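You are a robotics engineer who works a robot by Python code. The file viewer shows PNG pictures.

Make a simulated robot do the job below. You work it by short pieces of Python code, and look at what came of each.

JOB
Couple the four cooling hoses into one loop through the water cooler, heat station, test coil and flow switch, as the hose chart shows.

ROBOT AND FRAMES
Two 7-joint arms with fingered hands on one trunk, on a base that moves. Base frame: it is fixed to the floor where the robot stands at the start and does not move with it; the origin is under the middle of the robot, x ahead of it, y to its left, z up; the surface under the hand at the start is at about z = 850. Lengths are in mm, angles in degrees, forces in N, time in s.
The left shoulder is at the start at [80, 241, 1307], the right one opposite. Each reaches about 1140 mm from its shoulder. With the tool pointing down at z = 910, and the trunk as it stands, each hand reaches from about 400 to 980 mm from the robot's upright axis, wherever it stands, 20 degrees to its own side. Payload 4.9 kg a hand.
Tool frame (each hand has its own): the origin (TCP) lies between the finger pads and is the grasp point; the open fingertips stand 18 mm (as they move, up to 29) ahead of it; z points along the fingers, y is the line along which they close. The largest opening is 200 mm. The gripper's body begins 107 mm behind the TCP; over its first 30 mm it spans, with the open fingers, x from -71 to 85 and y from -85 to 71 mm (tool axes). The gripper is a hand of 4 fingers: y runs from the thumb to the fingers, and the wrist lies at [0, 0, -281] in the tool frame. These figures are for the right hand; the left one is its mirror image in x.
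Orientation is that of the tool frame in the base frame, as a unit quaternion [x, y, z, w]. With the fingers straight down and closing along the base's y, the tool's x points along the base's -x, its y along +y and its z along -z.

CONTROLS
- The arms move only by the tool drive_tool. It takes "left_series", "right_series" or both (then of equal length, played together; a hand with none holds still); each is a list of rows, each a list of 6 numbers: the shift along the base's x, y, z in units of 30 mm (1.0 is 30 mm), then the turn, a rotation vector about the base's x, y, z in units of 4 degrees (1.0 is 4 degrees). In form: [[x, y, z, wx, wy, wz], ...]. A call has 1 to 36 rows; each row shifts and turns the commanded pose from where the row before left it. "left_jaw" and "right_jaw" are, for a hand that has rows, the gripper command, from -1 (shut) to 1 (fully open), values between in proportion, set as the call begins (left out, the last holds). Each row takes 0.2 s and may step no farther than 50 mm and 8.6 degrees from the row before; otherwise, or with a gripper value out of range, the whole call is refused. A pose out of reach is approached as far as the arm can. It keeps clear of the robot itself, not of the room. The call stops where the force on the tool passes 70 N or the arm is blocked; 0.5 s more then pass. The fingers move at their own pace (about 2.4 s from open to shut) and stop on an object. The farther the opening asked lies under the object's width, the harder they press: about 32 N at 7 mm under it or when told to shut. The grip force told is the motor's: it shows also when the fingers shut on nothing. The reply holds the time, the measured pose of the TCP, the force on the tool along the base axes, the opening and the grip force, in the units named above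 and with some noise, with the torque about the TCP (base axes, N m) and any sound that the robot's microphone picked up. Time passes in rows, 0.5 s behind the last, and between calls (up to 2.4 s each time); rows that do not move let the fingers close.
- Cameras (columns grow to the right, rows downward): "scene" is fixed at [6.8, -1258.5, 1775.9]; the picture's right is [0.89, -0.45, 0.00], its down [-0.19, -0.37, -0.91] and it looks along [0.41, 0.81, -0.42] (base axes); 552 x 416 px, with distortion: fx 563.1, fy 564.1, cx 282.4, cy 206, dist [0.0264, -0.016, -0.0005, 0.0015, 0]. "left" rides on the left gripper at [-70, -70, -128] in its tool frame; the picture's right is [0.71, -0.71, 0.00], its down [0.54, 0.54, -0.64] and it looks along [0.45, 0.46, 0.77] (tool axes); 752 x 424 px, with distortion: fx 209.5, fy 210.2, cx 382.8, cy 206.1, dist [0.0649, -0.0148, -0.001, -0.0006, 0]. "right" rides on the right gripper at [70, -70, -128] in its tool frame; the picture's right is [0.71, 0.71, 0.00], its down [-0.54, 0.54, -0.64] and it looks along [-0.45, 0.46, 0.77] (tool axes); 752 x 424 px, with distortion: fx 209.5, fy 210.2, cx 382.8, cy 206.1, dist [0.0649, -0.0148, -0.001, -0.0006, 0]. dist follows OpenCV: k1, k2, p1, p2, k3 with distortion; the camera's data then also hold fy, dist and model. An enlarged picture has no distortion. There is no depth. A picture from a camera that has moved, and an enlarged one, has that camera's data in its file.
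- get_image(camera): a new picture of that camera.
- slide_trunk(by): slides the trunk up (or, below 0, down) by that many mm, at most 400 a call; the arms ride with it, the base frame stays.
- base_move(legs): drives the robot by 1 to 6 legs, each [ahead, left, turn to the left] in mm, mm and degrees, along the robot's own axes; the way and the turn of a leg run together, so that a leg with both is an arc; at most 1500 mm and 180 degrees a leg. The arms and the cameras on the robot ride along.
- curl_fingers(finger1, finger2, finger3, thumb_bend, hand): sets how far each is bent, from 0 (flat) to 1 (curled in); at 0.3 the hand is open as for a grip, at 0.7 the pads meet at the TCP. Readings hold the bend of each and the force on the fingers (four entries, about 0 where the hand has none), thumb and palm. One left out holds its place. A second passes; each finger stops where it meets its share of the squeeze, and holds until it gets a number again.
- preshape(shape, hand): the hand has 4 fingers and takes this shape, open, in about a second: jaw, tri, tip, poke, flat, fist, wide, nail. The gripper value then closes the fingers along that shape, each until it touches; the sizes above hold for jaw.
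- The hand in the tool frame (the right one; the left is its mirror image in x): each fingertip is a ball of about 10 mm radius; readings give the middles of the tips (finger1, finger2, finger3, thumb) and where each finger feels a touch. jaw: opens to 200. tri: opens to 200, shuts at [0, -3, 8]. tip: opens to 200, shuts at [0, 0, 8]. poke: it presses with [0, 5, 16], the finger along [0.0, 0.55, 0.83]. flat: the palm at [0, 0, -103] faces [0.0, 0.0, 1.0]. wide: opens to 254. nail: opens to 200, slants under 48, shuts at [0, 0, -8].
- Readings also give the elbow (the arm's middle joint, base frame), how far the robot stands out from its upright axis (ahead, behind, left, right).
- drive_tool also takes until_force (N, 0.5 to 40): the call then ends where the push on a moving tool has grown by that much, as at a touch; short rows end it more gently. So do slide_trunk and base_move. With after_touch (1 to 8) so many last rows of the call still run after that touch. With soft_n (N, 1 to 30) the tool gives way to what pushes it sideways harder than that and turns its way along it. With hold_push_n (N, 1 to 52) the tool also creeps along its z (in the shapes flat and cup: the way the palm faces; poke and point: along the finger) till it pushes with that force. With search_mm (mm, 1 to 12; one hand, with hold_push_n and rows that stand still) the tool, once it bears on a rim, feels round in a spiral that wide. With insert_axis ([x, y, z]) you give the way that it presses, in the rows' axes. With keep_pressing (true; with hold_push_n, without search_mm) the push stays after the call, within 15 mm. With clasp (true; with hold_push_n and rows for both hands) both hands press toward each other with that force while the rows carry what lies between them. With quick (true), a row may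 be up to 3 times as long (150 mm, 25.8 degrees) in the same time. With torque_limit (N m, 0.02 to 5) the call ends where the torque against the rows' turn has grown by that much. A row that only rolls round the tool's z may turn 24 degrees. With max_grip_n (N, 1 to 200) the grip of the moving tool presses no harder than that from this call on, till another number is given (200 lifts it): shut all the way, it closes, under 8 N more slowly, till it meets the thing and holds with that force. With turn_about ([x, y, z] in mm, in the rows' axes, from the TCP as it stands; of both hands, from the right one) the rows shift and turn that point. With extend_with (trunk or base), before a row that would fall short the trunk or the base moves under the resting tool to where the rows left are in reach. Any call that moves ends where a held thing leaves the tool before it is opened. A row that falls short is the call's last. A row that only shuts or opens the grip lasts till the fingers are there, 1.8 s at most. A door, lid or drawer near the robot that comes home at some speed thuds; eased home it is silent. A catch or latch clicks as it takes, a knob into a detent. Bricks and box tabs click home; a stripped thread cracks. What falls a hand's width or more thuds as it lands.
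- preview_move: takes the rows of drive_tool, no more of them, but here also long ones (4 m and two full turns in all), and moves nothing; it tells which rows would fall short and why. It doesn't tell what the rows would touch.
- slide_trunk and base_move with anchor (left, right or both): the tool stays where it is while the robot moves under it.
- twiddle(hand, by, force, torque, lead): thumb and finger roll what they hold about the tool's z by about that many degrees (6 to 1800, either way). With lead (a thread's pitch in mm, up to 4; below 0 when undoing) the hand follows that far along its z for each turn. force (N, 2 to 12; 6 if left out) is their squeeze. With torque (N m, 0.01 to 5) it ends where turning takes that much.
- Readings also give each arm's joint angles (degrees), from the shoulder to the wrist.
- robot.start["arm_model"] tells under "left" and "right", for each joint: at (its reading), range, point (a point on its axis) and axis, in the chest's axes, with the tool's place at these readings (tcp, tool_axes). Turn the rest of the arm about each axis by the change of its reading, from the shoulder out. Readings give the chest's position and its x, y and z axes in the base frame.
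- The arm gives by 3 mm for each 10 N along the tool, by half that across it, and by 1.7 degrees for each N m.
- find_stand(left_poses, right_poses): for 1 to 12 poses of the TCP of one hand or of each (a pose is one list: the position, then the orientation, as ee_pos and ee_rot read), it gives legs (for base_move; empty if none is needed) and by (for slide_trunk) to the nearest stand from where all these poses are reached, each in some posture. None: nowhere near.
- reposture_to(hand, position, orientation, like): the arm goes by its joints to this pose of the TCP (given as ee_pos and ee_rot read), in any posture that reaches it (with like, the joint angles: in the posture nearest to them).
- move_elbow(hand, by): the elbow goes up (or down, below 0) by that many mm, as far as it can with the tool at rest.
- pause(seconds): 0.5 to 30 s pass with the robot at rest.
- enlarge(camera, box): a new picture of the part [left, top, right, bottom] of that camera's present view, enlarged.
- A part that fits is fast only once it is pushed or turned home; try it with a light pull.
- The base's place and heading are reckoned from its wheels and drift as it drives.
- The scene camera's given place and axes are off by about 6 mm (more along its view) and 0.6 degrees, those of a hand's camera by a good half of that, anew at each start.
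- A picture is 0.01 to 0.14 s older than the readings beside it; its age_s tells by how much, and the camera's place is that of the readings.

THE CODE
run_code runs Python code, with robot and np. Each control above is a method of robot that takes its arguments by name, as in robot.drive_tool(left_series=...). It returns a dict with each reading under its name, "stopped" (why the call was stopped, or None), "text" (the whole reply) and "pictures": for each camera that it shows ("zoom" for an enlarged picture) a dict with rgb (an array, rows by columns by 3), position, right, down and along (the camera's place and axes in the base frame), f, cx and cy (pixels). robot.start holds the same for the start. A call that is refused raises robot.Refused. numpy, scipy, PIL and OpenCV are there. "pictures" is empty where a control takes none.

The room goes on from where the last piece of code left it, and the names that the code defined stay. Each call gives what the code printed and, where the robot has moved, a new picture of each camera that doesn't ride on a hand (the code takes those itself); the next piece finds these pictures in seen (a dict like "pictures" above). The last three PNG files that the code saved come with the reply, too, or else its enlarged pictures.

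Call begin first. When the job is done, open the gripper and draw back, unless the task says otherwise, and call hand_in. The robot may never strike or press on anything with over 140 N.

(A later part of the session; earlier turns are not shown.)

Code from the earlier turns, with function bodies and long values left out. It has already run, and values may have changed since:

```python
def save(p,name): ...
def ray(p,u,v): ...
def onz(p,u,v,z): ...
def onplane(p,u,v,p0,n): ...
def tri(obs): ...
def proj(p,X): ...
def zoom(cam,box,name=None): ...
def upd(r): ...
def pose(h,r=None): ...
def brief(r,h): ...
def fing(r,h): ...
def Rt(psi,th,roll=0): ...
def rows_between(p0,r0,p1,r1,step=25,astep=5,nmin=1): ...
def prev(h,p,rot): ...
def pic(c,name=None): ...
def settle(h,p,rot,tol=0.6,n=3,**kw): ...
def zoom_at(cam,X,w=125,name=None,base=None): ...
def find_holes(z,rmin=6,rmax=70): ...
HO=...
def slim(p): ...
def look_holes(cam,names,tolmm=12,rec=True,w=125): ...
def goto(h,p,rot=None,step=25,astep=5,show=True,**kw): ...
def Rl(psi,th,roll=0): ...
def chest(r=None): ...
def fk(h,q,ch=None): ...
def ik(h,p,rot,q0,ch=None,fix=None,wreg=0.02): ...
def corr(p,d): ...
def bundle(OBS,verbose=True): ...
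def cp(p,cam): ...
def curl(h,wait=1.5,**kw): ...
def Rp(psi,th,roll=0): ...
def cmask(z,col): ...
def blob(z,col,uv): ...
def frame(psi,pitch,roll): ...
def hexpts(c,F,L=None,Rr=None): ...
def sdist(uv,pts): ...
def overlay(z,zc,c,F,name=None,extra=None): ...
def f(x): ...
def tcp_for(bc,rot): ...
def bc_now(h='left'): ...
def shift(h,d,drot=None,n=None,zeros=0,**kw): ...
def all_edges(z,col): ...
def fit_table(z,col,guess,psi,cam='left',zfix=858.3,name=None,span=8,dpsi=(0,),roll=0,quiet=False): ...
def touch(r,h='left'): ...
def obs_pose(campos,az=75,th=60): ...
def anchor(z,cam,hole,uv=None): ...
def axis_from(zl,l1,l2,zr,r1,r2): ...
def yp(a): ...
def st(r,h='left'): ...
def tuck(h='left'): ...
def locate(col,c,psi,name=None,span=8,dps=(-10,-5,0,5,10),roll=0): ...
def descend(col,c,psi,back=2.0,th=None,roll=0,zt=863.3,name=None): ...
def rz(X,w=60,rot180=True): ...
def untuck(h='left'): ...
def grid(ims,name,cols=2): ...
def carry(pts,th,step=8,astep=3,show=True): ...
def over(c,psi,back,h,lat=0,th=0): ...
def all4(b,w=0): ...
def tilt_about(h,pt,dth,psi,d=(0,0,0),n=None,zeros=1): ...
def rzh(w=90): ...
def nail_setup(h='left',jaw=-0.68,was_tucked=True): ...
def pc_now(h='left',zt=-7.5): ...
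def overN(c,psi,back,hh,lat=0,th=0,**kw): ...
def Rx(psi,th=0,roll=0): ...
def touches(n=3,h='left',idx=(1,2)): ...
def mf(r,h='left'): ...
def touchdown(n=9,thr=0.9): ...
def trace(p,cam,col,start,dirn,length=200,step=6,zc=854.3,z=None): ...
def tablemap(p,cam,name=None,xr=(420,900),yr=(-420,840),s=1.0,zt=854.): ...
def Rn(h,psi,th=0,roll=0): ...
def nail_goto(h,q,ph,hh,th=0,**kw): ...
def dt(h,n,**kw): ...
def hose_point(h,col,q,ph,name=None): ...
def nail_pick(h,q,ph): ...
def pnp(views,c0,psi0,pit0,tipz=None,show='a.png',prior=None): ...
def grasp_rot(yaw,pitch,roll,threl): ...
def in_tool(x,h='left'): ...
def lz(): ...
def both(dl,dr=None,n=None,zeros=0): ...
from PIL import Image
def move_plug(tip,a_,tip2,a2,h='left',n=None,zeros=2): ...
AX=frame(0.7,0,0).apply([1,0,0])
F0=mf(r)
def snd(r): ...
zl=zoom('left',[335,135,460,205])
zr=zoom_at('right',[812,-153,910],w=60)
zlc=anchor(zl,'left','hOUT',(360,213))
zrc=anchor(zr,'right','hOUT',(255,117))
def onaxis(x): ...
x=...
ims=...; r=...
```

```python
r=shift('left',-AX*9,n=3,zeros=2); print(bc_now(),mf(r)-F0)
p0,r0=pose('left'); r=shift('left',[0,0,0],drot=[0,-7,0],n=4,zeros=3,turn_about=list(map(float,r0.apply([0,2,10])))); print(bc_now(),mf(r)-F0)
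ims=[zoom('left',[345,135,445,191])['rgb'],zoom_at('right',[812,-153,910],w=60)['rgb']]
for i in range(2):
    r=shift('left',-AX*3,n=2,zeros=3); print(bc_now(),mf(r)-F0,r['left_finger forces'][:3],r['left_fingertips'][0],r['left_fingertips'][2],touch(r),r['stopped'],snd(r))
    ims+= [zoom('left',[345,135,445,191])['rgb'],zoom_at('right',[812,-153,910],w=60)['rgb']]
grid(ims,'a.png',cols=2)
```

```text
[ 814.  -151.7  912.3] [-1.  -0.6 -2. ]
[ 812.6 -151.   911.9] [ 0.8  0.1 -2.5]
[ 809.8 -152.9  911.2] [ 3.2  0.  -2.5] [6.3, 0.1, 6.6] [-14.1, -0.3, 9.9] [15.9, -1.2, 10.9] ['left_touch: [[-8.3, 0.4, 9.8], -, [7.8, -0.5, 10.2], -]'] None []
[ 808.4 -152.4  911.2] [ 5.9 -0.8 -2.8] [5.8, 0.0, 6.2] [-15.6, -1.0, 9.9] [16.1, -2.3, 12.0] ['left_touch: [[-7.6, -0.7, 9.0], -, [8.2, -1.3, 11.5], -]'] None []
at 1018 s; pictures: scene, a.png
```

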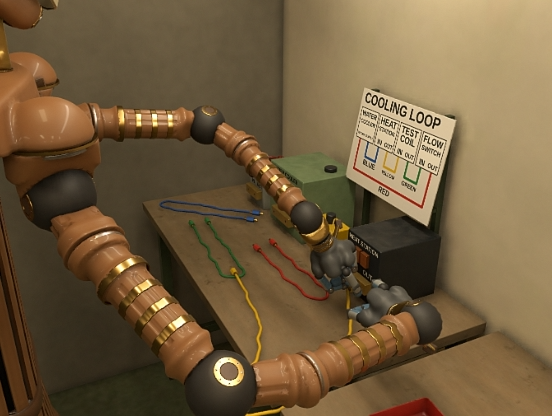

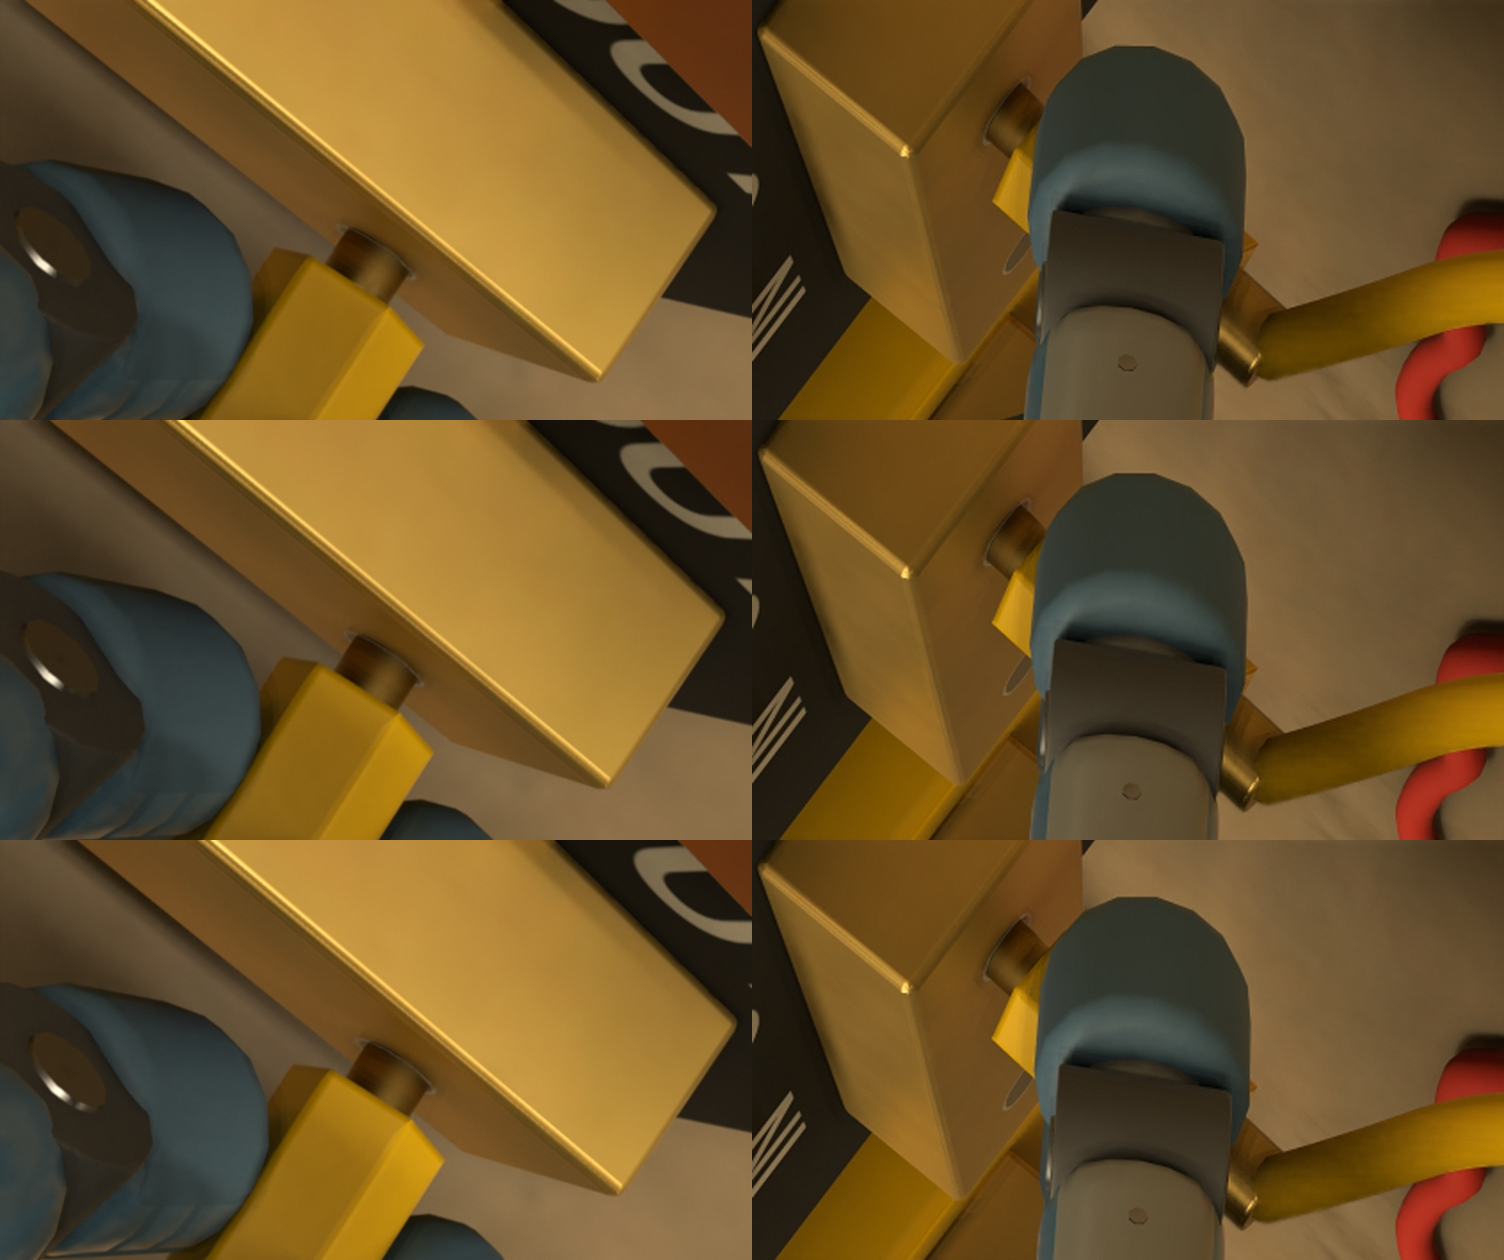

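```python
r=shift('left',[6,0,-2],n=3,zeros=3); print(bc_now(),mf(r)-F0)
r=curl('left',1,finger1=0.62,finger3=0.62); st(r)
zl=zoom('left',[335,135,460,205]); zr=zoom_at('right',[812,-153,910],w=60)
p0,r0=pose('left'); print('ball',p0+r0.apply([0,-1,10]), r0.apply([0,0,1]))
d=np.array([791.0,-153.3,910.3])-(p0+r0.apply([0,-1,10])); r=shift('left',d,n=5,zeros=3); F0=mf(r); print(F0)
zl2=zoom('left',[335,125,460,195]); zr2=zoom_at('right',[812,-153,910],w=60)
grid([zl['rgb'],zr['rgb'],zl2['rgb'],zr2['rgb']],'a.png',cols=2)
```

```text
[ 811.2 -151.1  909.6] [-1.6  0.1  0.7]
t 1021.6 bend [0.62, 0.86, 0.62, 1.0] ff [0.0, 0.0, 0.1, 0.1, 0.1] tips [[-30.6, 0.2, 7.8], [0.1, -8.0, -30.9], [29.6, -0.1, 8.0], [-0.3, 35.6, -56.5]] [] F [0.2, -0.22, -0.01] 
ball [ 813.1 -152.1  908. ] [ 0.5 -0.  -0.9]
[ 0.1  0.  -0. ]
at 1023 s; pictures: scene, a.png
```

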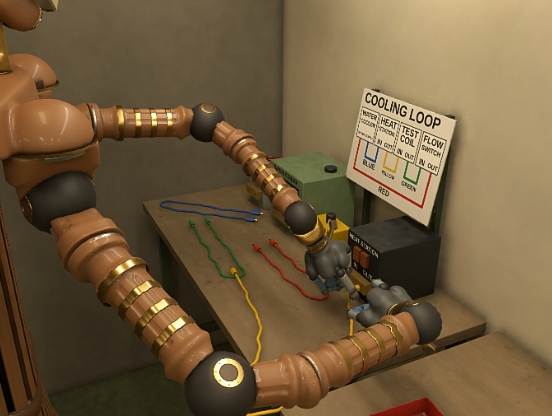

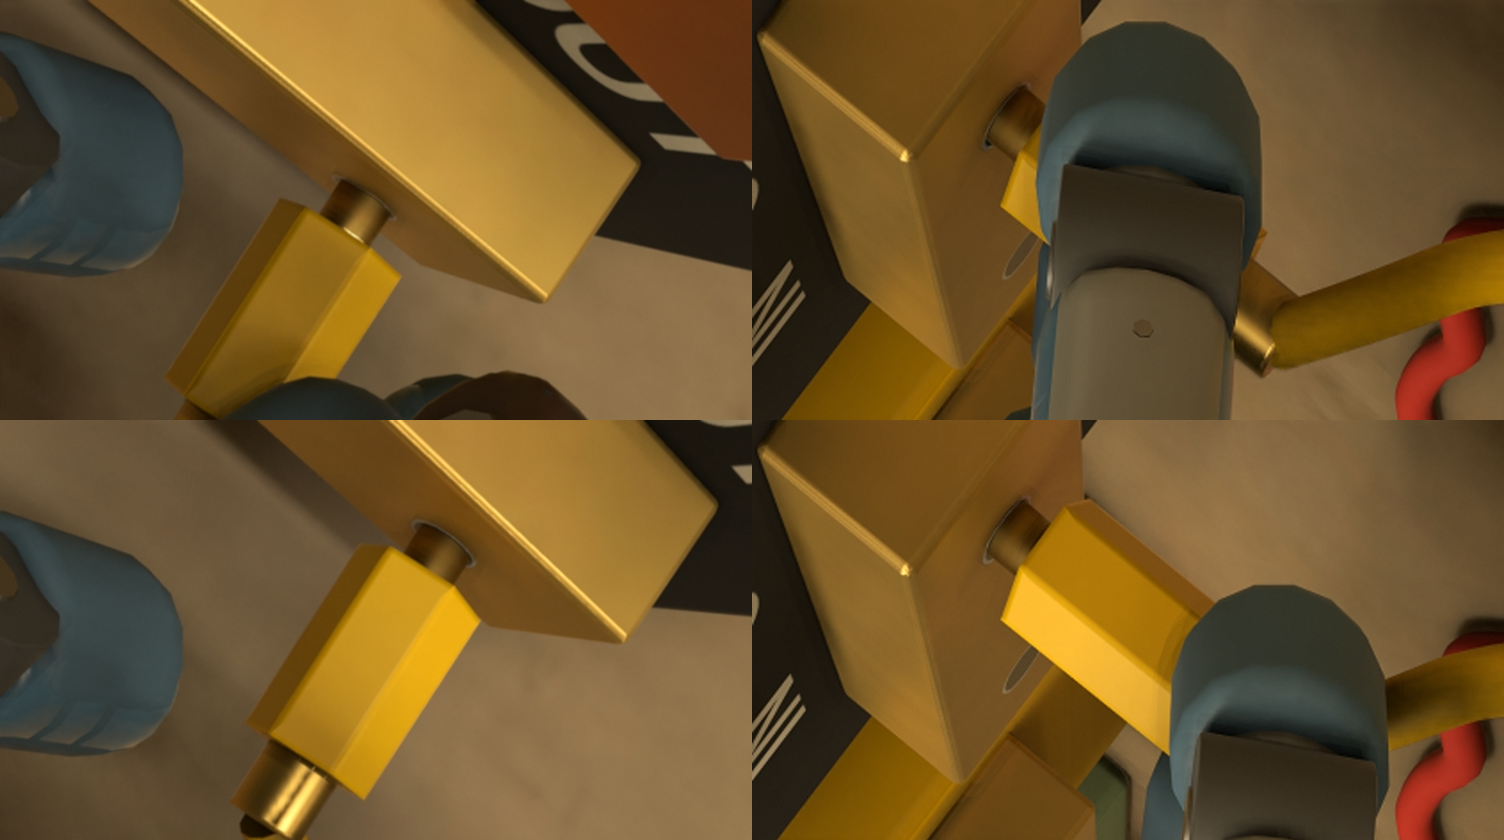

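```python
r=curl('left',0.5,finger1=0.66,finger3=0.66); st(r)
r=curl('left',0.5,finger1=0.685,finger3=0.685); st(r)
r=curl('left',1,finger1=0.74,finger3=0.74); st(r)
ims=[zoom('left',[335,125,460,195])['rgb'],zoom_at('right',[812,-153,910],w=60)['rgb']]
for i in range(3):
    r=shift('left',AX*5,n=3,zeros=3); print(bc_now(),mf(r)-F0,r['left_finger forces'][:3],r['left_fingertips'][0],r['left_fingertips'][2],touch(r),r['stopped'],snd(r))
    if i: ims+= [zoom('left',[335,125,460,195])['rgb'],zoom_at('right',[812,-153,910],w=60)['rgb']]
grid(ims,'a.png',cols=2)
```

```text
t 1024.7 bend [0.66, 0.87, 0.66, 1.0] ff [0.1, 0.0, 0.0, 0.0, 0.1] tips [[-20.2, 0.6, 8.2], [0.9, -7.7, -32.5], [21.3, -0.1, 8.1], [-0.3, 35.6, -56.5]] [] F [0.36, -0.68, 0.0] 
t 1026.5 bend [0.68, 0.87, 0.67, 1.0] ff [2.0, 0.0, 0.1, 0.0, 0.0] tips [[-14.1, 0.2, 9.0], [0.8, -8.1, -32.3], [16.4, -1.5, 9.0], [-0.3, 35.6, -56.5]] ['left_touch: [[-7.1, -1.6, 11.2], -, -, -]'] F [-0.26, 0.01, 0.41] 
t 1028.4 bend [0.69, 0.87, 0.69, 1.0] ff [6.4, 0.0, 4.4, 0.1, 0.0] tips [[-11.8, -0.6, 7.2], [0.8, -8.1, -32.3], [11.7, -0.1, 8.1], [-0.3, 35.6, -56.5]] ['left_touch: [[-5.6, -0.8, 9.7], -, [4.8, 1.5, 9.8], -]'] F [-0.14, 0.5, -0.01] 
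[ 793.  -153.1  912.6] [-4.1  1.2  0.7] [8.5, 0.0, 5.0] [-12.7, 1.8, 6.9] [11.6, 1.3, 7.8] ['left_touch: [[-6.3, -0.4, 10.0], -, [4.7, 3.2, 9.7], -]'] None []
[ 795.5 -153.2  912.1] [-9.8  1.6  3. ] [11.6, 0.0, 6.3] [-11.8, 4.3, 6.9] [12.1, 3.8, 8.0] ['left_touch: [[-7.2, 2.3, 9.2], -, [4.9, 5.5, 9.7], -]'] None []
[ 798.3 -152.7  913.5] [-14.9   2.3   3. ] [14.0, 0.0, 8.1] [-11.4, 7.3, 6.5] [12.2, 6.2, 8.2] ['left_touch: [[-6.7, 4.9, 9.5], -, [5.6, 5.8, 10.2], -]'] None []
at 1033 s; pictures: scene, a.png
```

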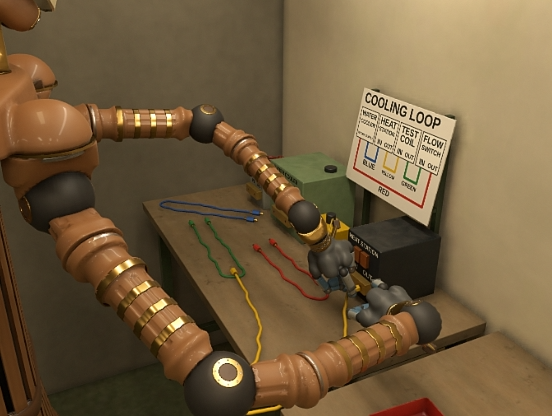

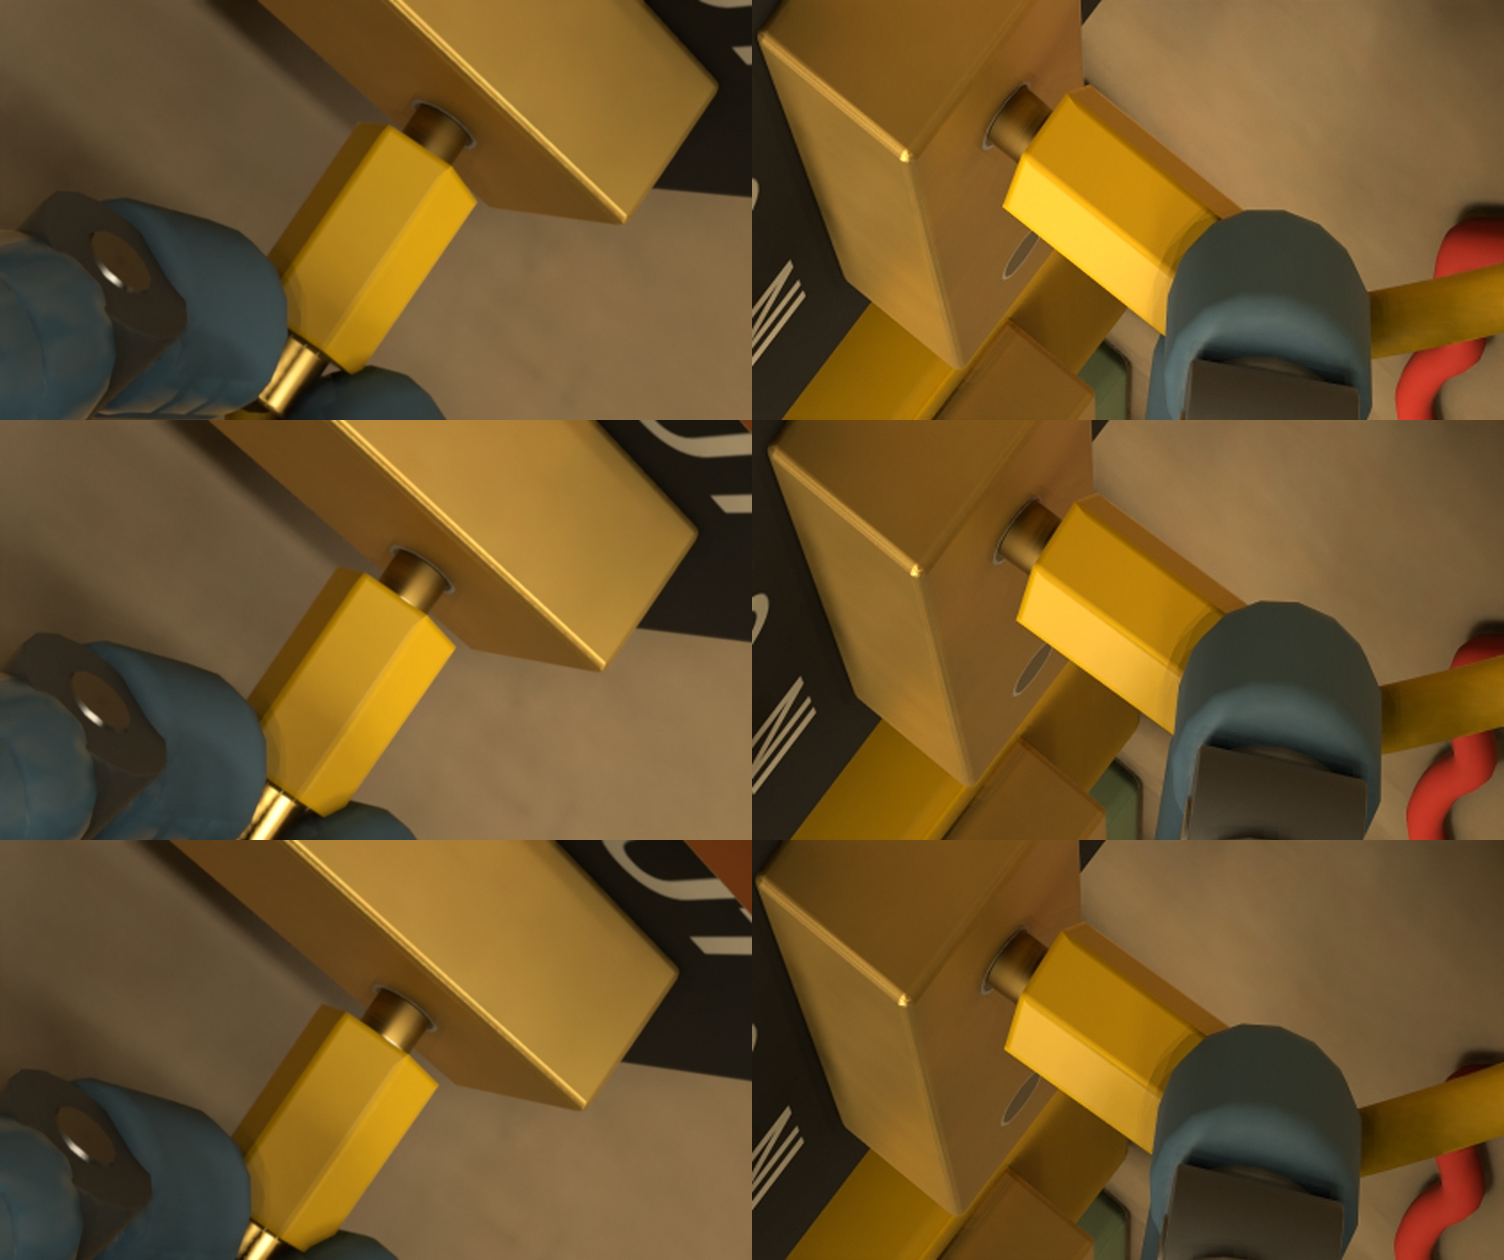

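```python
ims=[]
for i in range(3):
    f=mf(r)-F0; lat=np.clip(f*0.4,-1.5,1.5); lat[0]=0
    r=shift('left',AX*5+lat,n=3,zeros=3); print(bc_now(),mf(r)-F0,r['left_finger forces'][:3],r['left_fingertips'][0],r['left_fingertips'][2],touch(r),r['stopped'],snd(r))
    ims+= [zoom('left',[335,135,460,205])['rgb'],zoom_at('right',[812,-153,910],w=60)['rgb']]
    if (mf(r)-F0)[0]>f[0]+1: break
grid(ims,'a.png',cols=2)
```

```text
[ 802.8 -153.6  913.9] [-21.6   2.5   4. ] [16.6, 0.1, 10.6] [-11.8, 10.9, 5.6] [12.1, 8.6, 7.1] ['left_touch: [[-7.4, 5.9, 8.9], -, [6.6, 6.2, 9.2], -]'] None []
[ 807.3 -150.6  915.1] [-21.8   1.2   4.4] [14.2, 0.0, 12.4] [-11.8, 10.9, 5.6] [11.5, 9.2, 7.0] ['left_touch: [[-7.9, 6.8, 9.1], -, [6.7, 7.0, 9.5], -]'] None ['heard: snap']
[ 811.2 -152.   918.5] [-26.2   1.3   4.4] [17.2, 0.0, 14.5] [-11.7, 13.7, 5.7] [11.7, 11.1, 7.3] ['left_touch: [[-6.7, 9.0, 7.3], -, [8.4, 7.4, 9.0], -]'] None []
at 1037 s; pictures: scene, a.png
```

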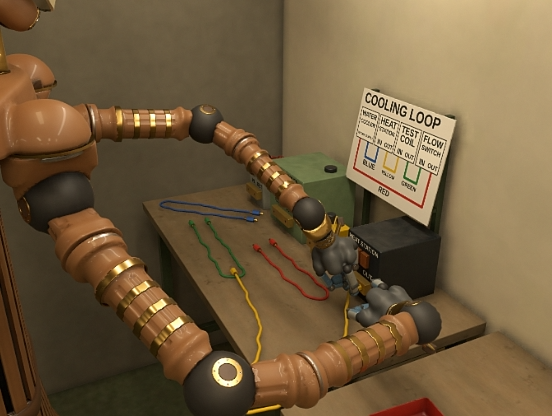

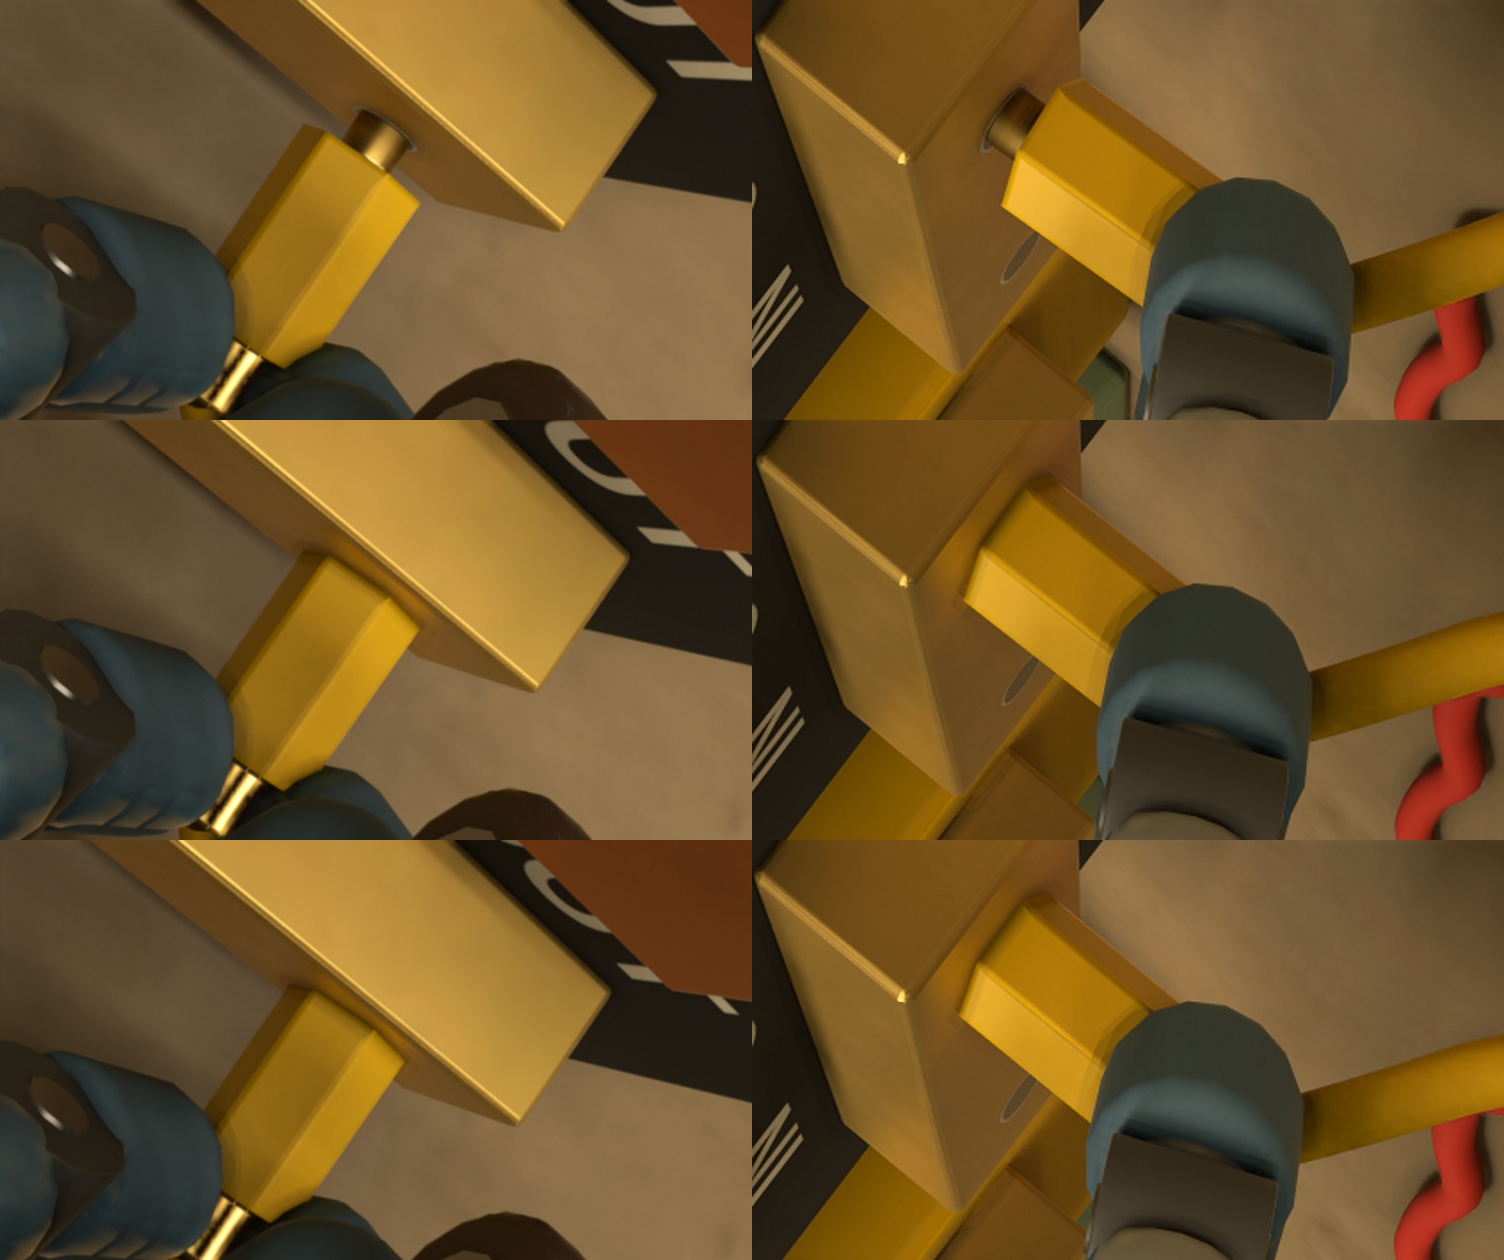

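```python
r=shift('left',-AX*22+[0,-1,-3],n=6,zeros=3); print(bc_now(),mf(r)-F0)
r=curl('left',0.5,finger1=0.63,finger3=0.63)
p0,r0=pose('left'); d=HO['hOUT']-AX*16-(p0+r0.apply([0,-1,10])); r=shift('left',d,n=4,zeros=2)
r=curl('left',0.5,finger1=0.665,finger3=0.665); r=curl('left',1,finger1=0.72,finger3=0.72); st(r)
r=shift('left',-AX*7,n=3,zeros=3); print('pull',bc_now(),mf(r)-F0,r['left_finger forces'][:3],snd(r))
z1=zoom_at('right',[812,-153,910],w=60)
r=shift('left',AX*6,n=2,zeros=2); r=curl('left',0.5,finger1=0.6,finger3=0.6)
r=shift('left',[-35,0,60],n=6,zeros=1); st(r)
z2=zoom_at('right',[812,-153,910],w=60)
r=shift('left',[-60,100,70],n=8,zeros=1)
grid([z1['rgb'],z2['rgb']],'a.png',cols=2)
s=pic('scene'); tablemap(s,'scene','b.png',xr=(420,900),yr=(-420,840),s=1.0)
```

```text
[ 799.4 -150.6  914. ] [ 0.6 -1.3  0.6]
t 1046.9 bend [0.66, 0.87, 0.67, 1.0] ff [8.5, 0.0, 6.6, 0.0, 0.1] tips [[-16.7, 0.1, 11.1], [0.1, -7.6, -32.9], [14.5, -0.2, 9.8], [0.2, 33.4, -56.1]] ['left_touch: [[-9.9, 0.6, 10.7], -, [7.5, 0.0, 10.3], -]'] F [-3.2, 2.01, 3.58] 
pull [ 807.8 -153.3  912.6] [3.5 1.8 2.2] [7.1, 0.0, 5.5] []
t 1053.6 bend [0.6, 0.88, 0.6, 1.0] ff [0.1, 0.0, 0.0, 0.0, 0.0] tips [[-34.8, 0.2, 8.3], [-0.4, -9.4, -33.2], [34.5, 0.2, 8.7], [-0.6, 34.6, -56.9]] [] F [0.2, -0.2, -0.3]
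at 1056 s; pictures: scene, a.png, b.png
```

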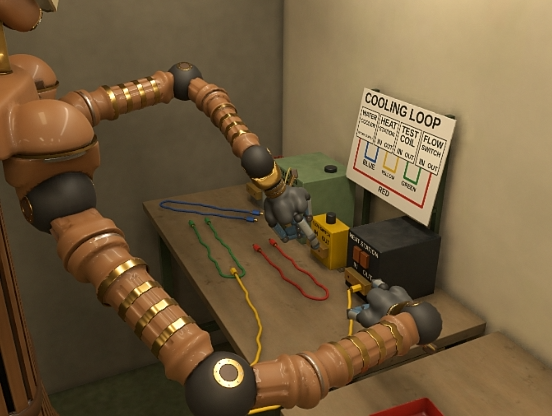

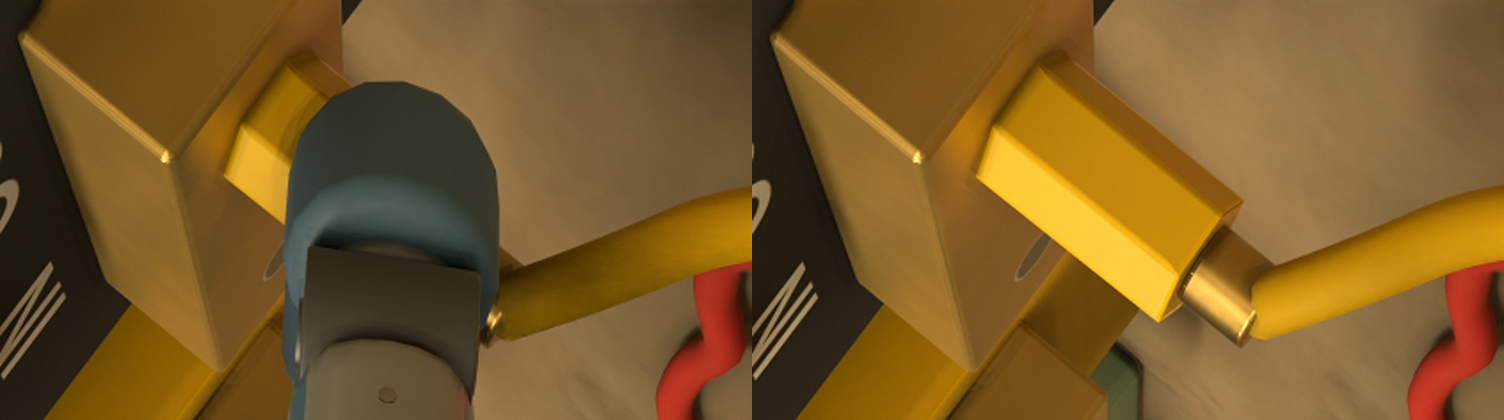

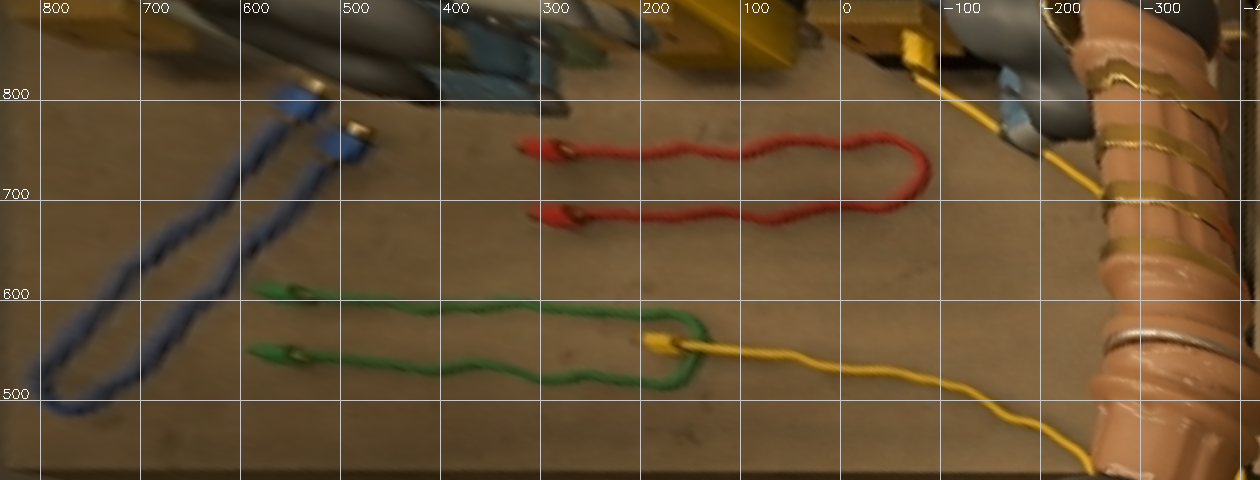

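```python
def nail_pick(h,q,ph):
    r=nail_goto(h,q,ph,30); r=upd(robot.pause(seconds=0.5))
    d=np.r_[q[:2],866]-pc_now(h); r=shift(h,d,zeros=2); print('pre',pc_now(h),mf(r,h))
    for i in range(3):
        r=dt(h,10,hold_push_n=3); print('press',pc_now(h),mf(r,h))
        if mf(r,h)[2]>1.3: break
    r=dt(h,8,hold_push_n=3,jaw=-1,max_grip_n=5); st(r,h)
    r=shift(h,[0,0,16],n=2,zeros=2); r=dt(h,4,jaw=-1,max_grip_n=5); st(r,h); return r
r=goto('left',[680,150,1060],Rp(45,10),step=20,astep=4)
r=goto('left',[690,350,1000],Rp(95,-10),step=20,astep=4)
r=goto('right',[680,-330,1060],Rt(85,20),step=20,astep=4)
r=upd(robot.preshape(shape='nail',hand='right')); r=dt('right',8,jaw=-0.66,max_grip_n=5); st(r,'right')
r=goto('right',[690,-20,980],Rt(80,0),step=20,astep=4)
a=pic('left'); b=pic('right'); grid([a['rgb'],b['rgb']],'a.png',cols=1)
m1=tablemap(a,'left',None,xr=(480,860),yr=(-200,600),s=1.5); m2=tablemap(b,'right',None,xr=(480,860),yr=(-200,600),s=1.5)
Image.fromarray(np.vstack([m1,m2])).save('b.png')
```

```text
goto left pos [ 677.8  149.6 1059.7] err [-2.2 -0.4 -0.3] aerr [-0.1  0.1  0.2] F [0.1, 0.7, 0.0] stop None elbow [458.0, 480.0, 1415.8] J [37.8, 98.2, -99.3, 108.0, 85.7, -82.8, -64.3] []
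goto left pos [694.3 349.8 999.2] err [ 4.3 -0.2 -0.8] aerr [ 0.1  0.3 -0.3] F [0.4, -0.5, 0.0] stop None elbow [333.2, 610.7, 1340.8] J [60.8, 88.1, -98.6, 97.3, 94.6, -75.3, -50.0] []
goto right pos [ 680.2 -330.  1059.6] err [ 0.2  0.  -0.4] aerr [-0.3 -0.1 -0.1] F [-0.1, 0.3, 0.0] stop None elbow [305.4, -629.0, 1362.8] J [65.1, 90.0, -95.1, 100.4, 104.6, -72.1, -142.6] []
t 1071.1 bend [0.0, 0.69, 0.0, 0.58] ff [0.0, 0.0, 0.0, 0.0, 0.1] tips [[143.5, 0.3, -11.3], [-0.4, 27.0, -8.2], [-145.2, 0.3, -13.4], [0.3, -27.3, -8.1]] [] F [0.01, -0.02, -0.08] 
goto right pos [690.2 -19.7 979.6] err [ 0.2  0.3 -0.4] aerr [ 0.   0.2 -0.1] F [-0.6, 0.4, 0.3] stop None elbow [504.1, -382.6, 1371.7] J [23.5, 92.5, -104.8, 93.9, 91.3, -74.9, -100.1] []
at 1076 s; pictures: scene, a.png, b.png
```

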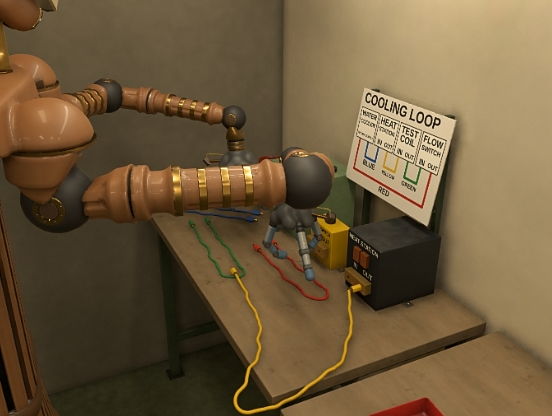

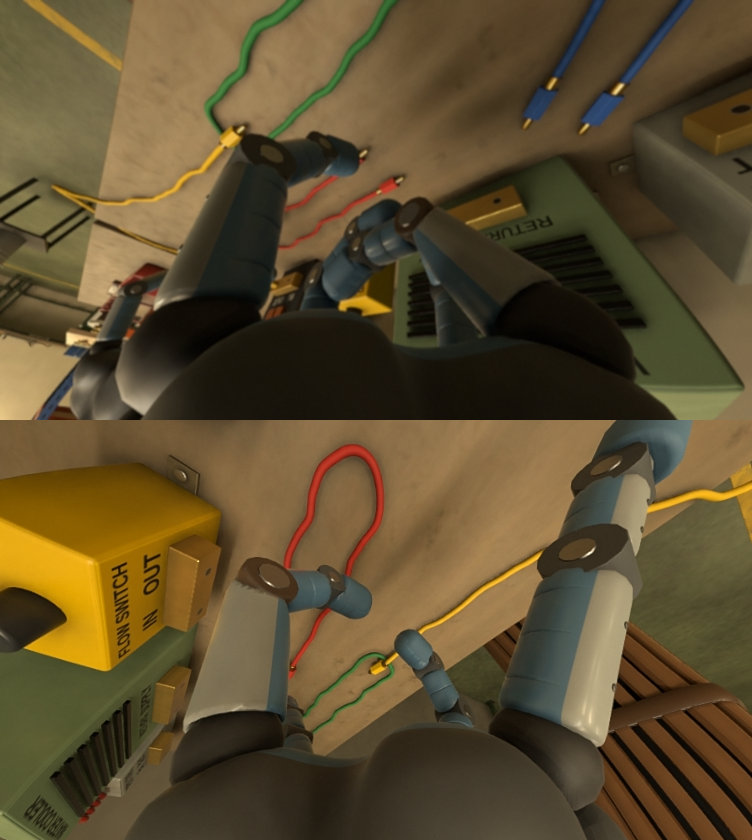

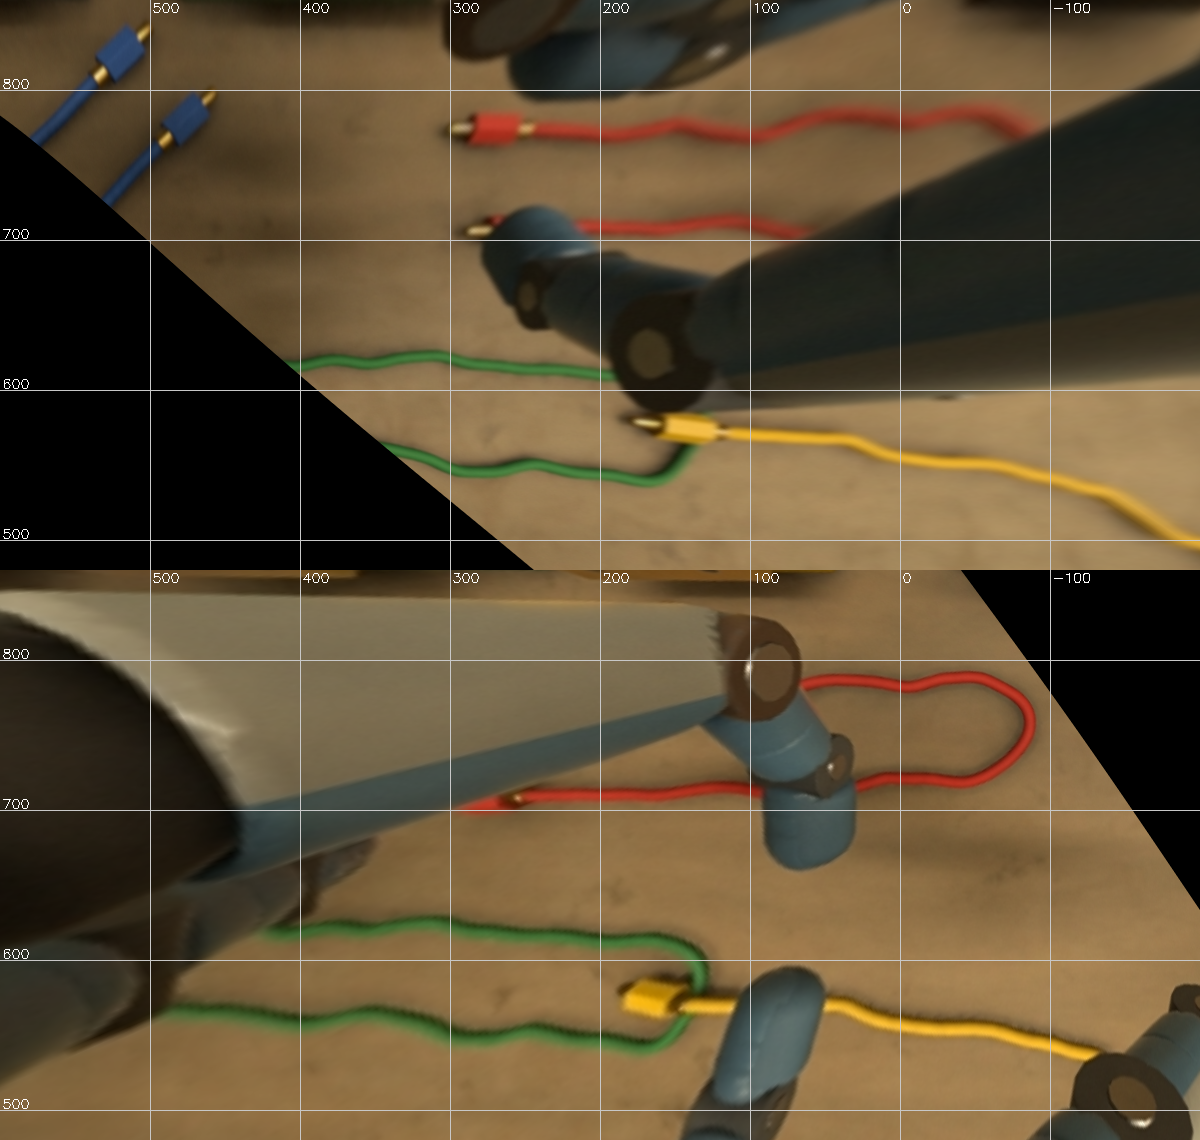

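```python
r=goto('left',[660,450,1030],Rp(95,-10),step=20,astep=4,show=False)
r=nail_goto('right',[710,60],78,45); r=upd(robot.pause(seconds=0.5))
q=hose_point('right','red',np.array([710,60.]),90,name='z.png'); print(q)
```

```text
hose [[-8.0, 0.1, 8.2], [-4.0, 1.5, 8.5], [0.0, 2.6, 8.3], [4.0, 3.2, 8.0], [8.0, 3.4, 8.3]]
[707.8  60.  854.3]
at 1080 s; pictures: scene, z.png
```

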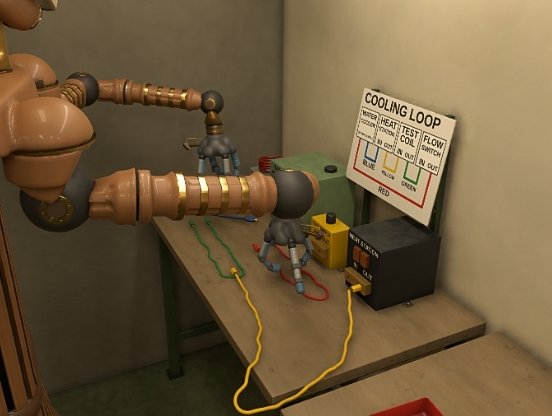

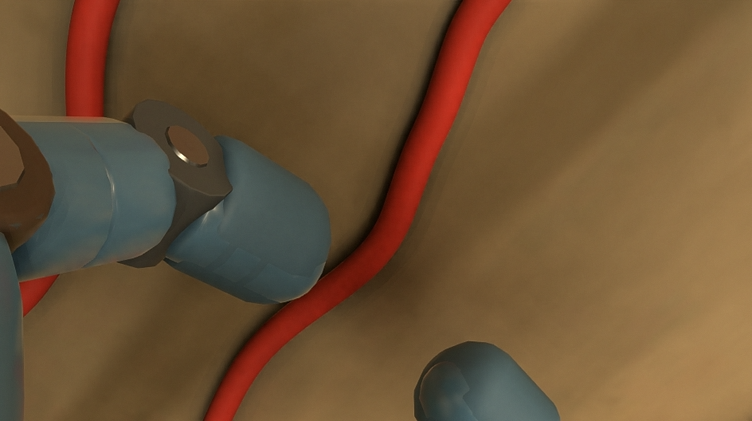

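```python
r=nail_pick('right',q,78)
r=shift('right',[-85,0,0],n=10,zeros=2); st(r,'right')
b=pic('right'); a=pic('left'); m1=tablemap(a,'left',None,xr=(480,860),yr=(-200,600),s=1.5); m2=tablemap(b,'right',None,xr=(480,860),yr=(-200,600),s=1.5)
Image.fromarray(np.vstack([m1,m2])).save('b.png')
```

```text
pre [707.3  59.1 866. ] [ 0.2 -0.4  0.1]
press [707.4  58.8 858.8] [0.4 0.1 0.8]
press [707.2  59.1 859.3] [-0.  -0.8  2.9]
t 1088.9 bend [0.11, 0.74, 0.11, 0.65] ff [1.9, 0.0, 2.3, 0.1, 0.0] tips [[137.2, 0.1, -4.4], [0.5, 13.2, -6.9], [-136.5, -0.1, -6.3], [-0.2, -10.0, -6.5]] ['right_touch: [[137.1, 0.4, 2.9], -, [-137.2, 0.0, 3.2], -]'] F [-0.03, -0.02, 3.6] 
t 1091.2 bend [0.23, 0.74, 0.14, 0.65] ff [0.1, 0.0, 0.0, 0.0, 0.1] tips [[121.1, 0.3, 5.0], [-0.5, 11.8, -6.3], [-132.6, 0.9, -2.3], [-0.2, -10.0, -6.5]] [] F [0.09, -0.11, 0.11] 
t 1093.9 bend [0.23, 0.74, 0.14, 0.65] ff [0.1, 0.0, 0.1, 0.0, 0.0] tips [[121.1, 0.3, 5.0], [-0.5, 11.8, -6.3], [-132.6, 0.9, -2.3], [-0.2, -10.0, -6.5]] [] F [-0.11, 0.16, -0.28]
at 1094 s; pictures: scene, b.png
```

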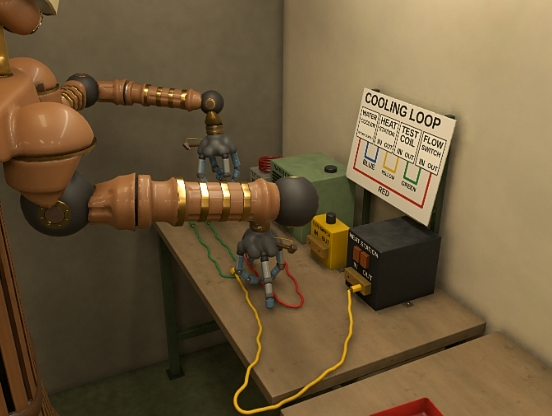

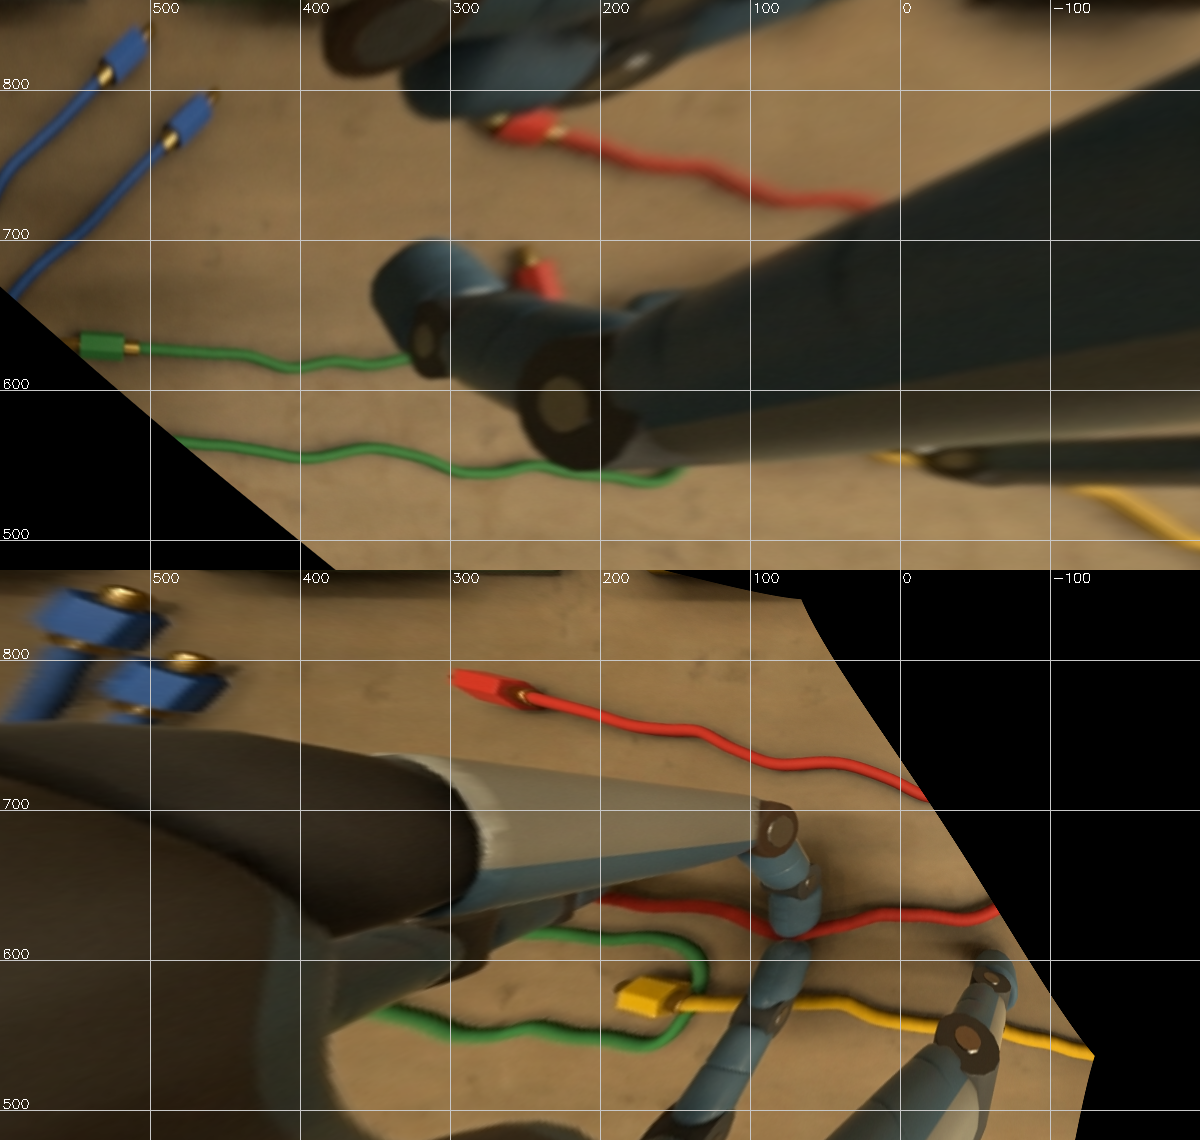

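```python
r=shift('right',[0,0,-8],n=2,zeros=1); r=dt('right',6,jaw=-0.66); r=shift('right',[0,0,45],n=4,zeros=1)
r=nail_goto('right',[728,42],90,48); r=upd(robot.pause(seconds=0.5))
q=hose_point('right','red',np.array([730,42.]),85,name='z.png'); print(q)
b=pic('right','a.png'); m2=tablemap(b,'right','b.png',xr=(560,860),yr=(-200,400),s=1.5)
```

```text
hose [[-8.0, 1.2, 8.0], [-4.0, 0.9, 7.9], [0.0, 0.8, 8.0], [4.0, 0.8, 7.9], [8.0, 1.0, 8.0]]
[729.1  42.1 854.3]
at 1100 s; pictures: scene, z.png, a.png, b.png
```

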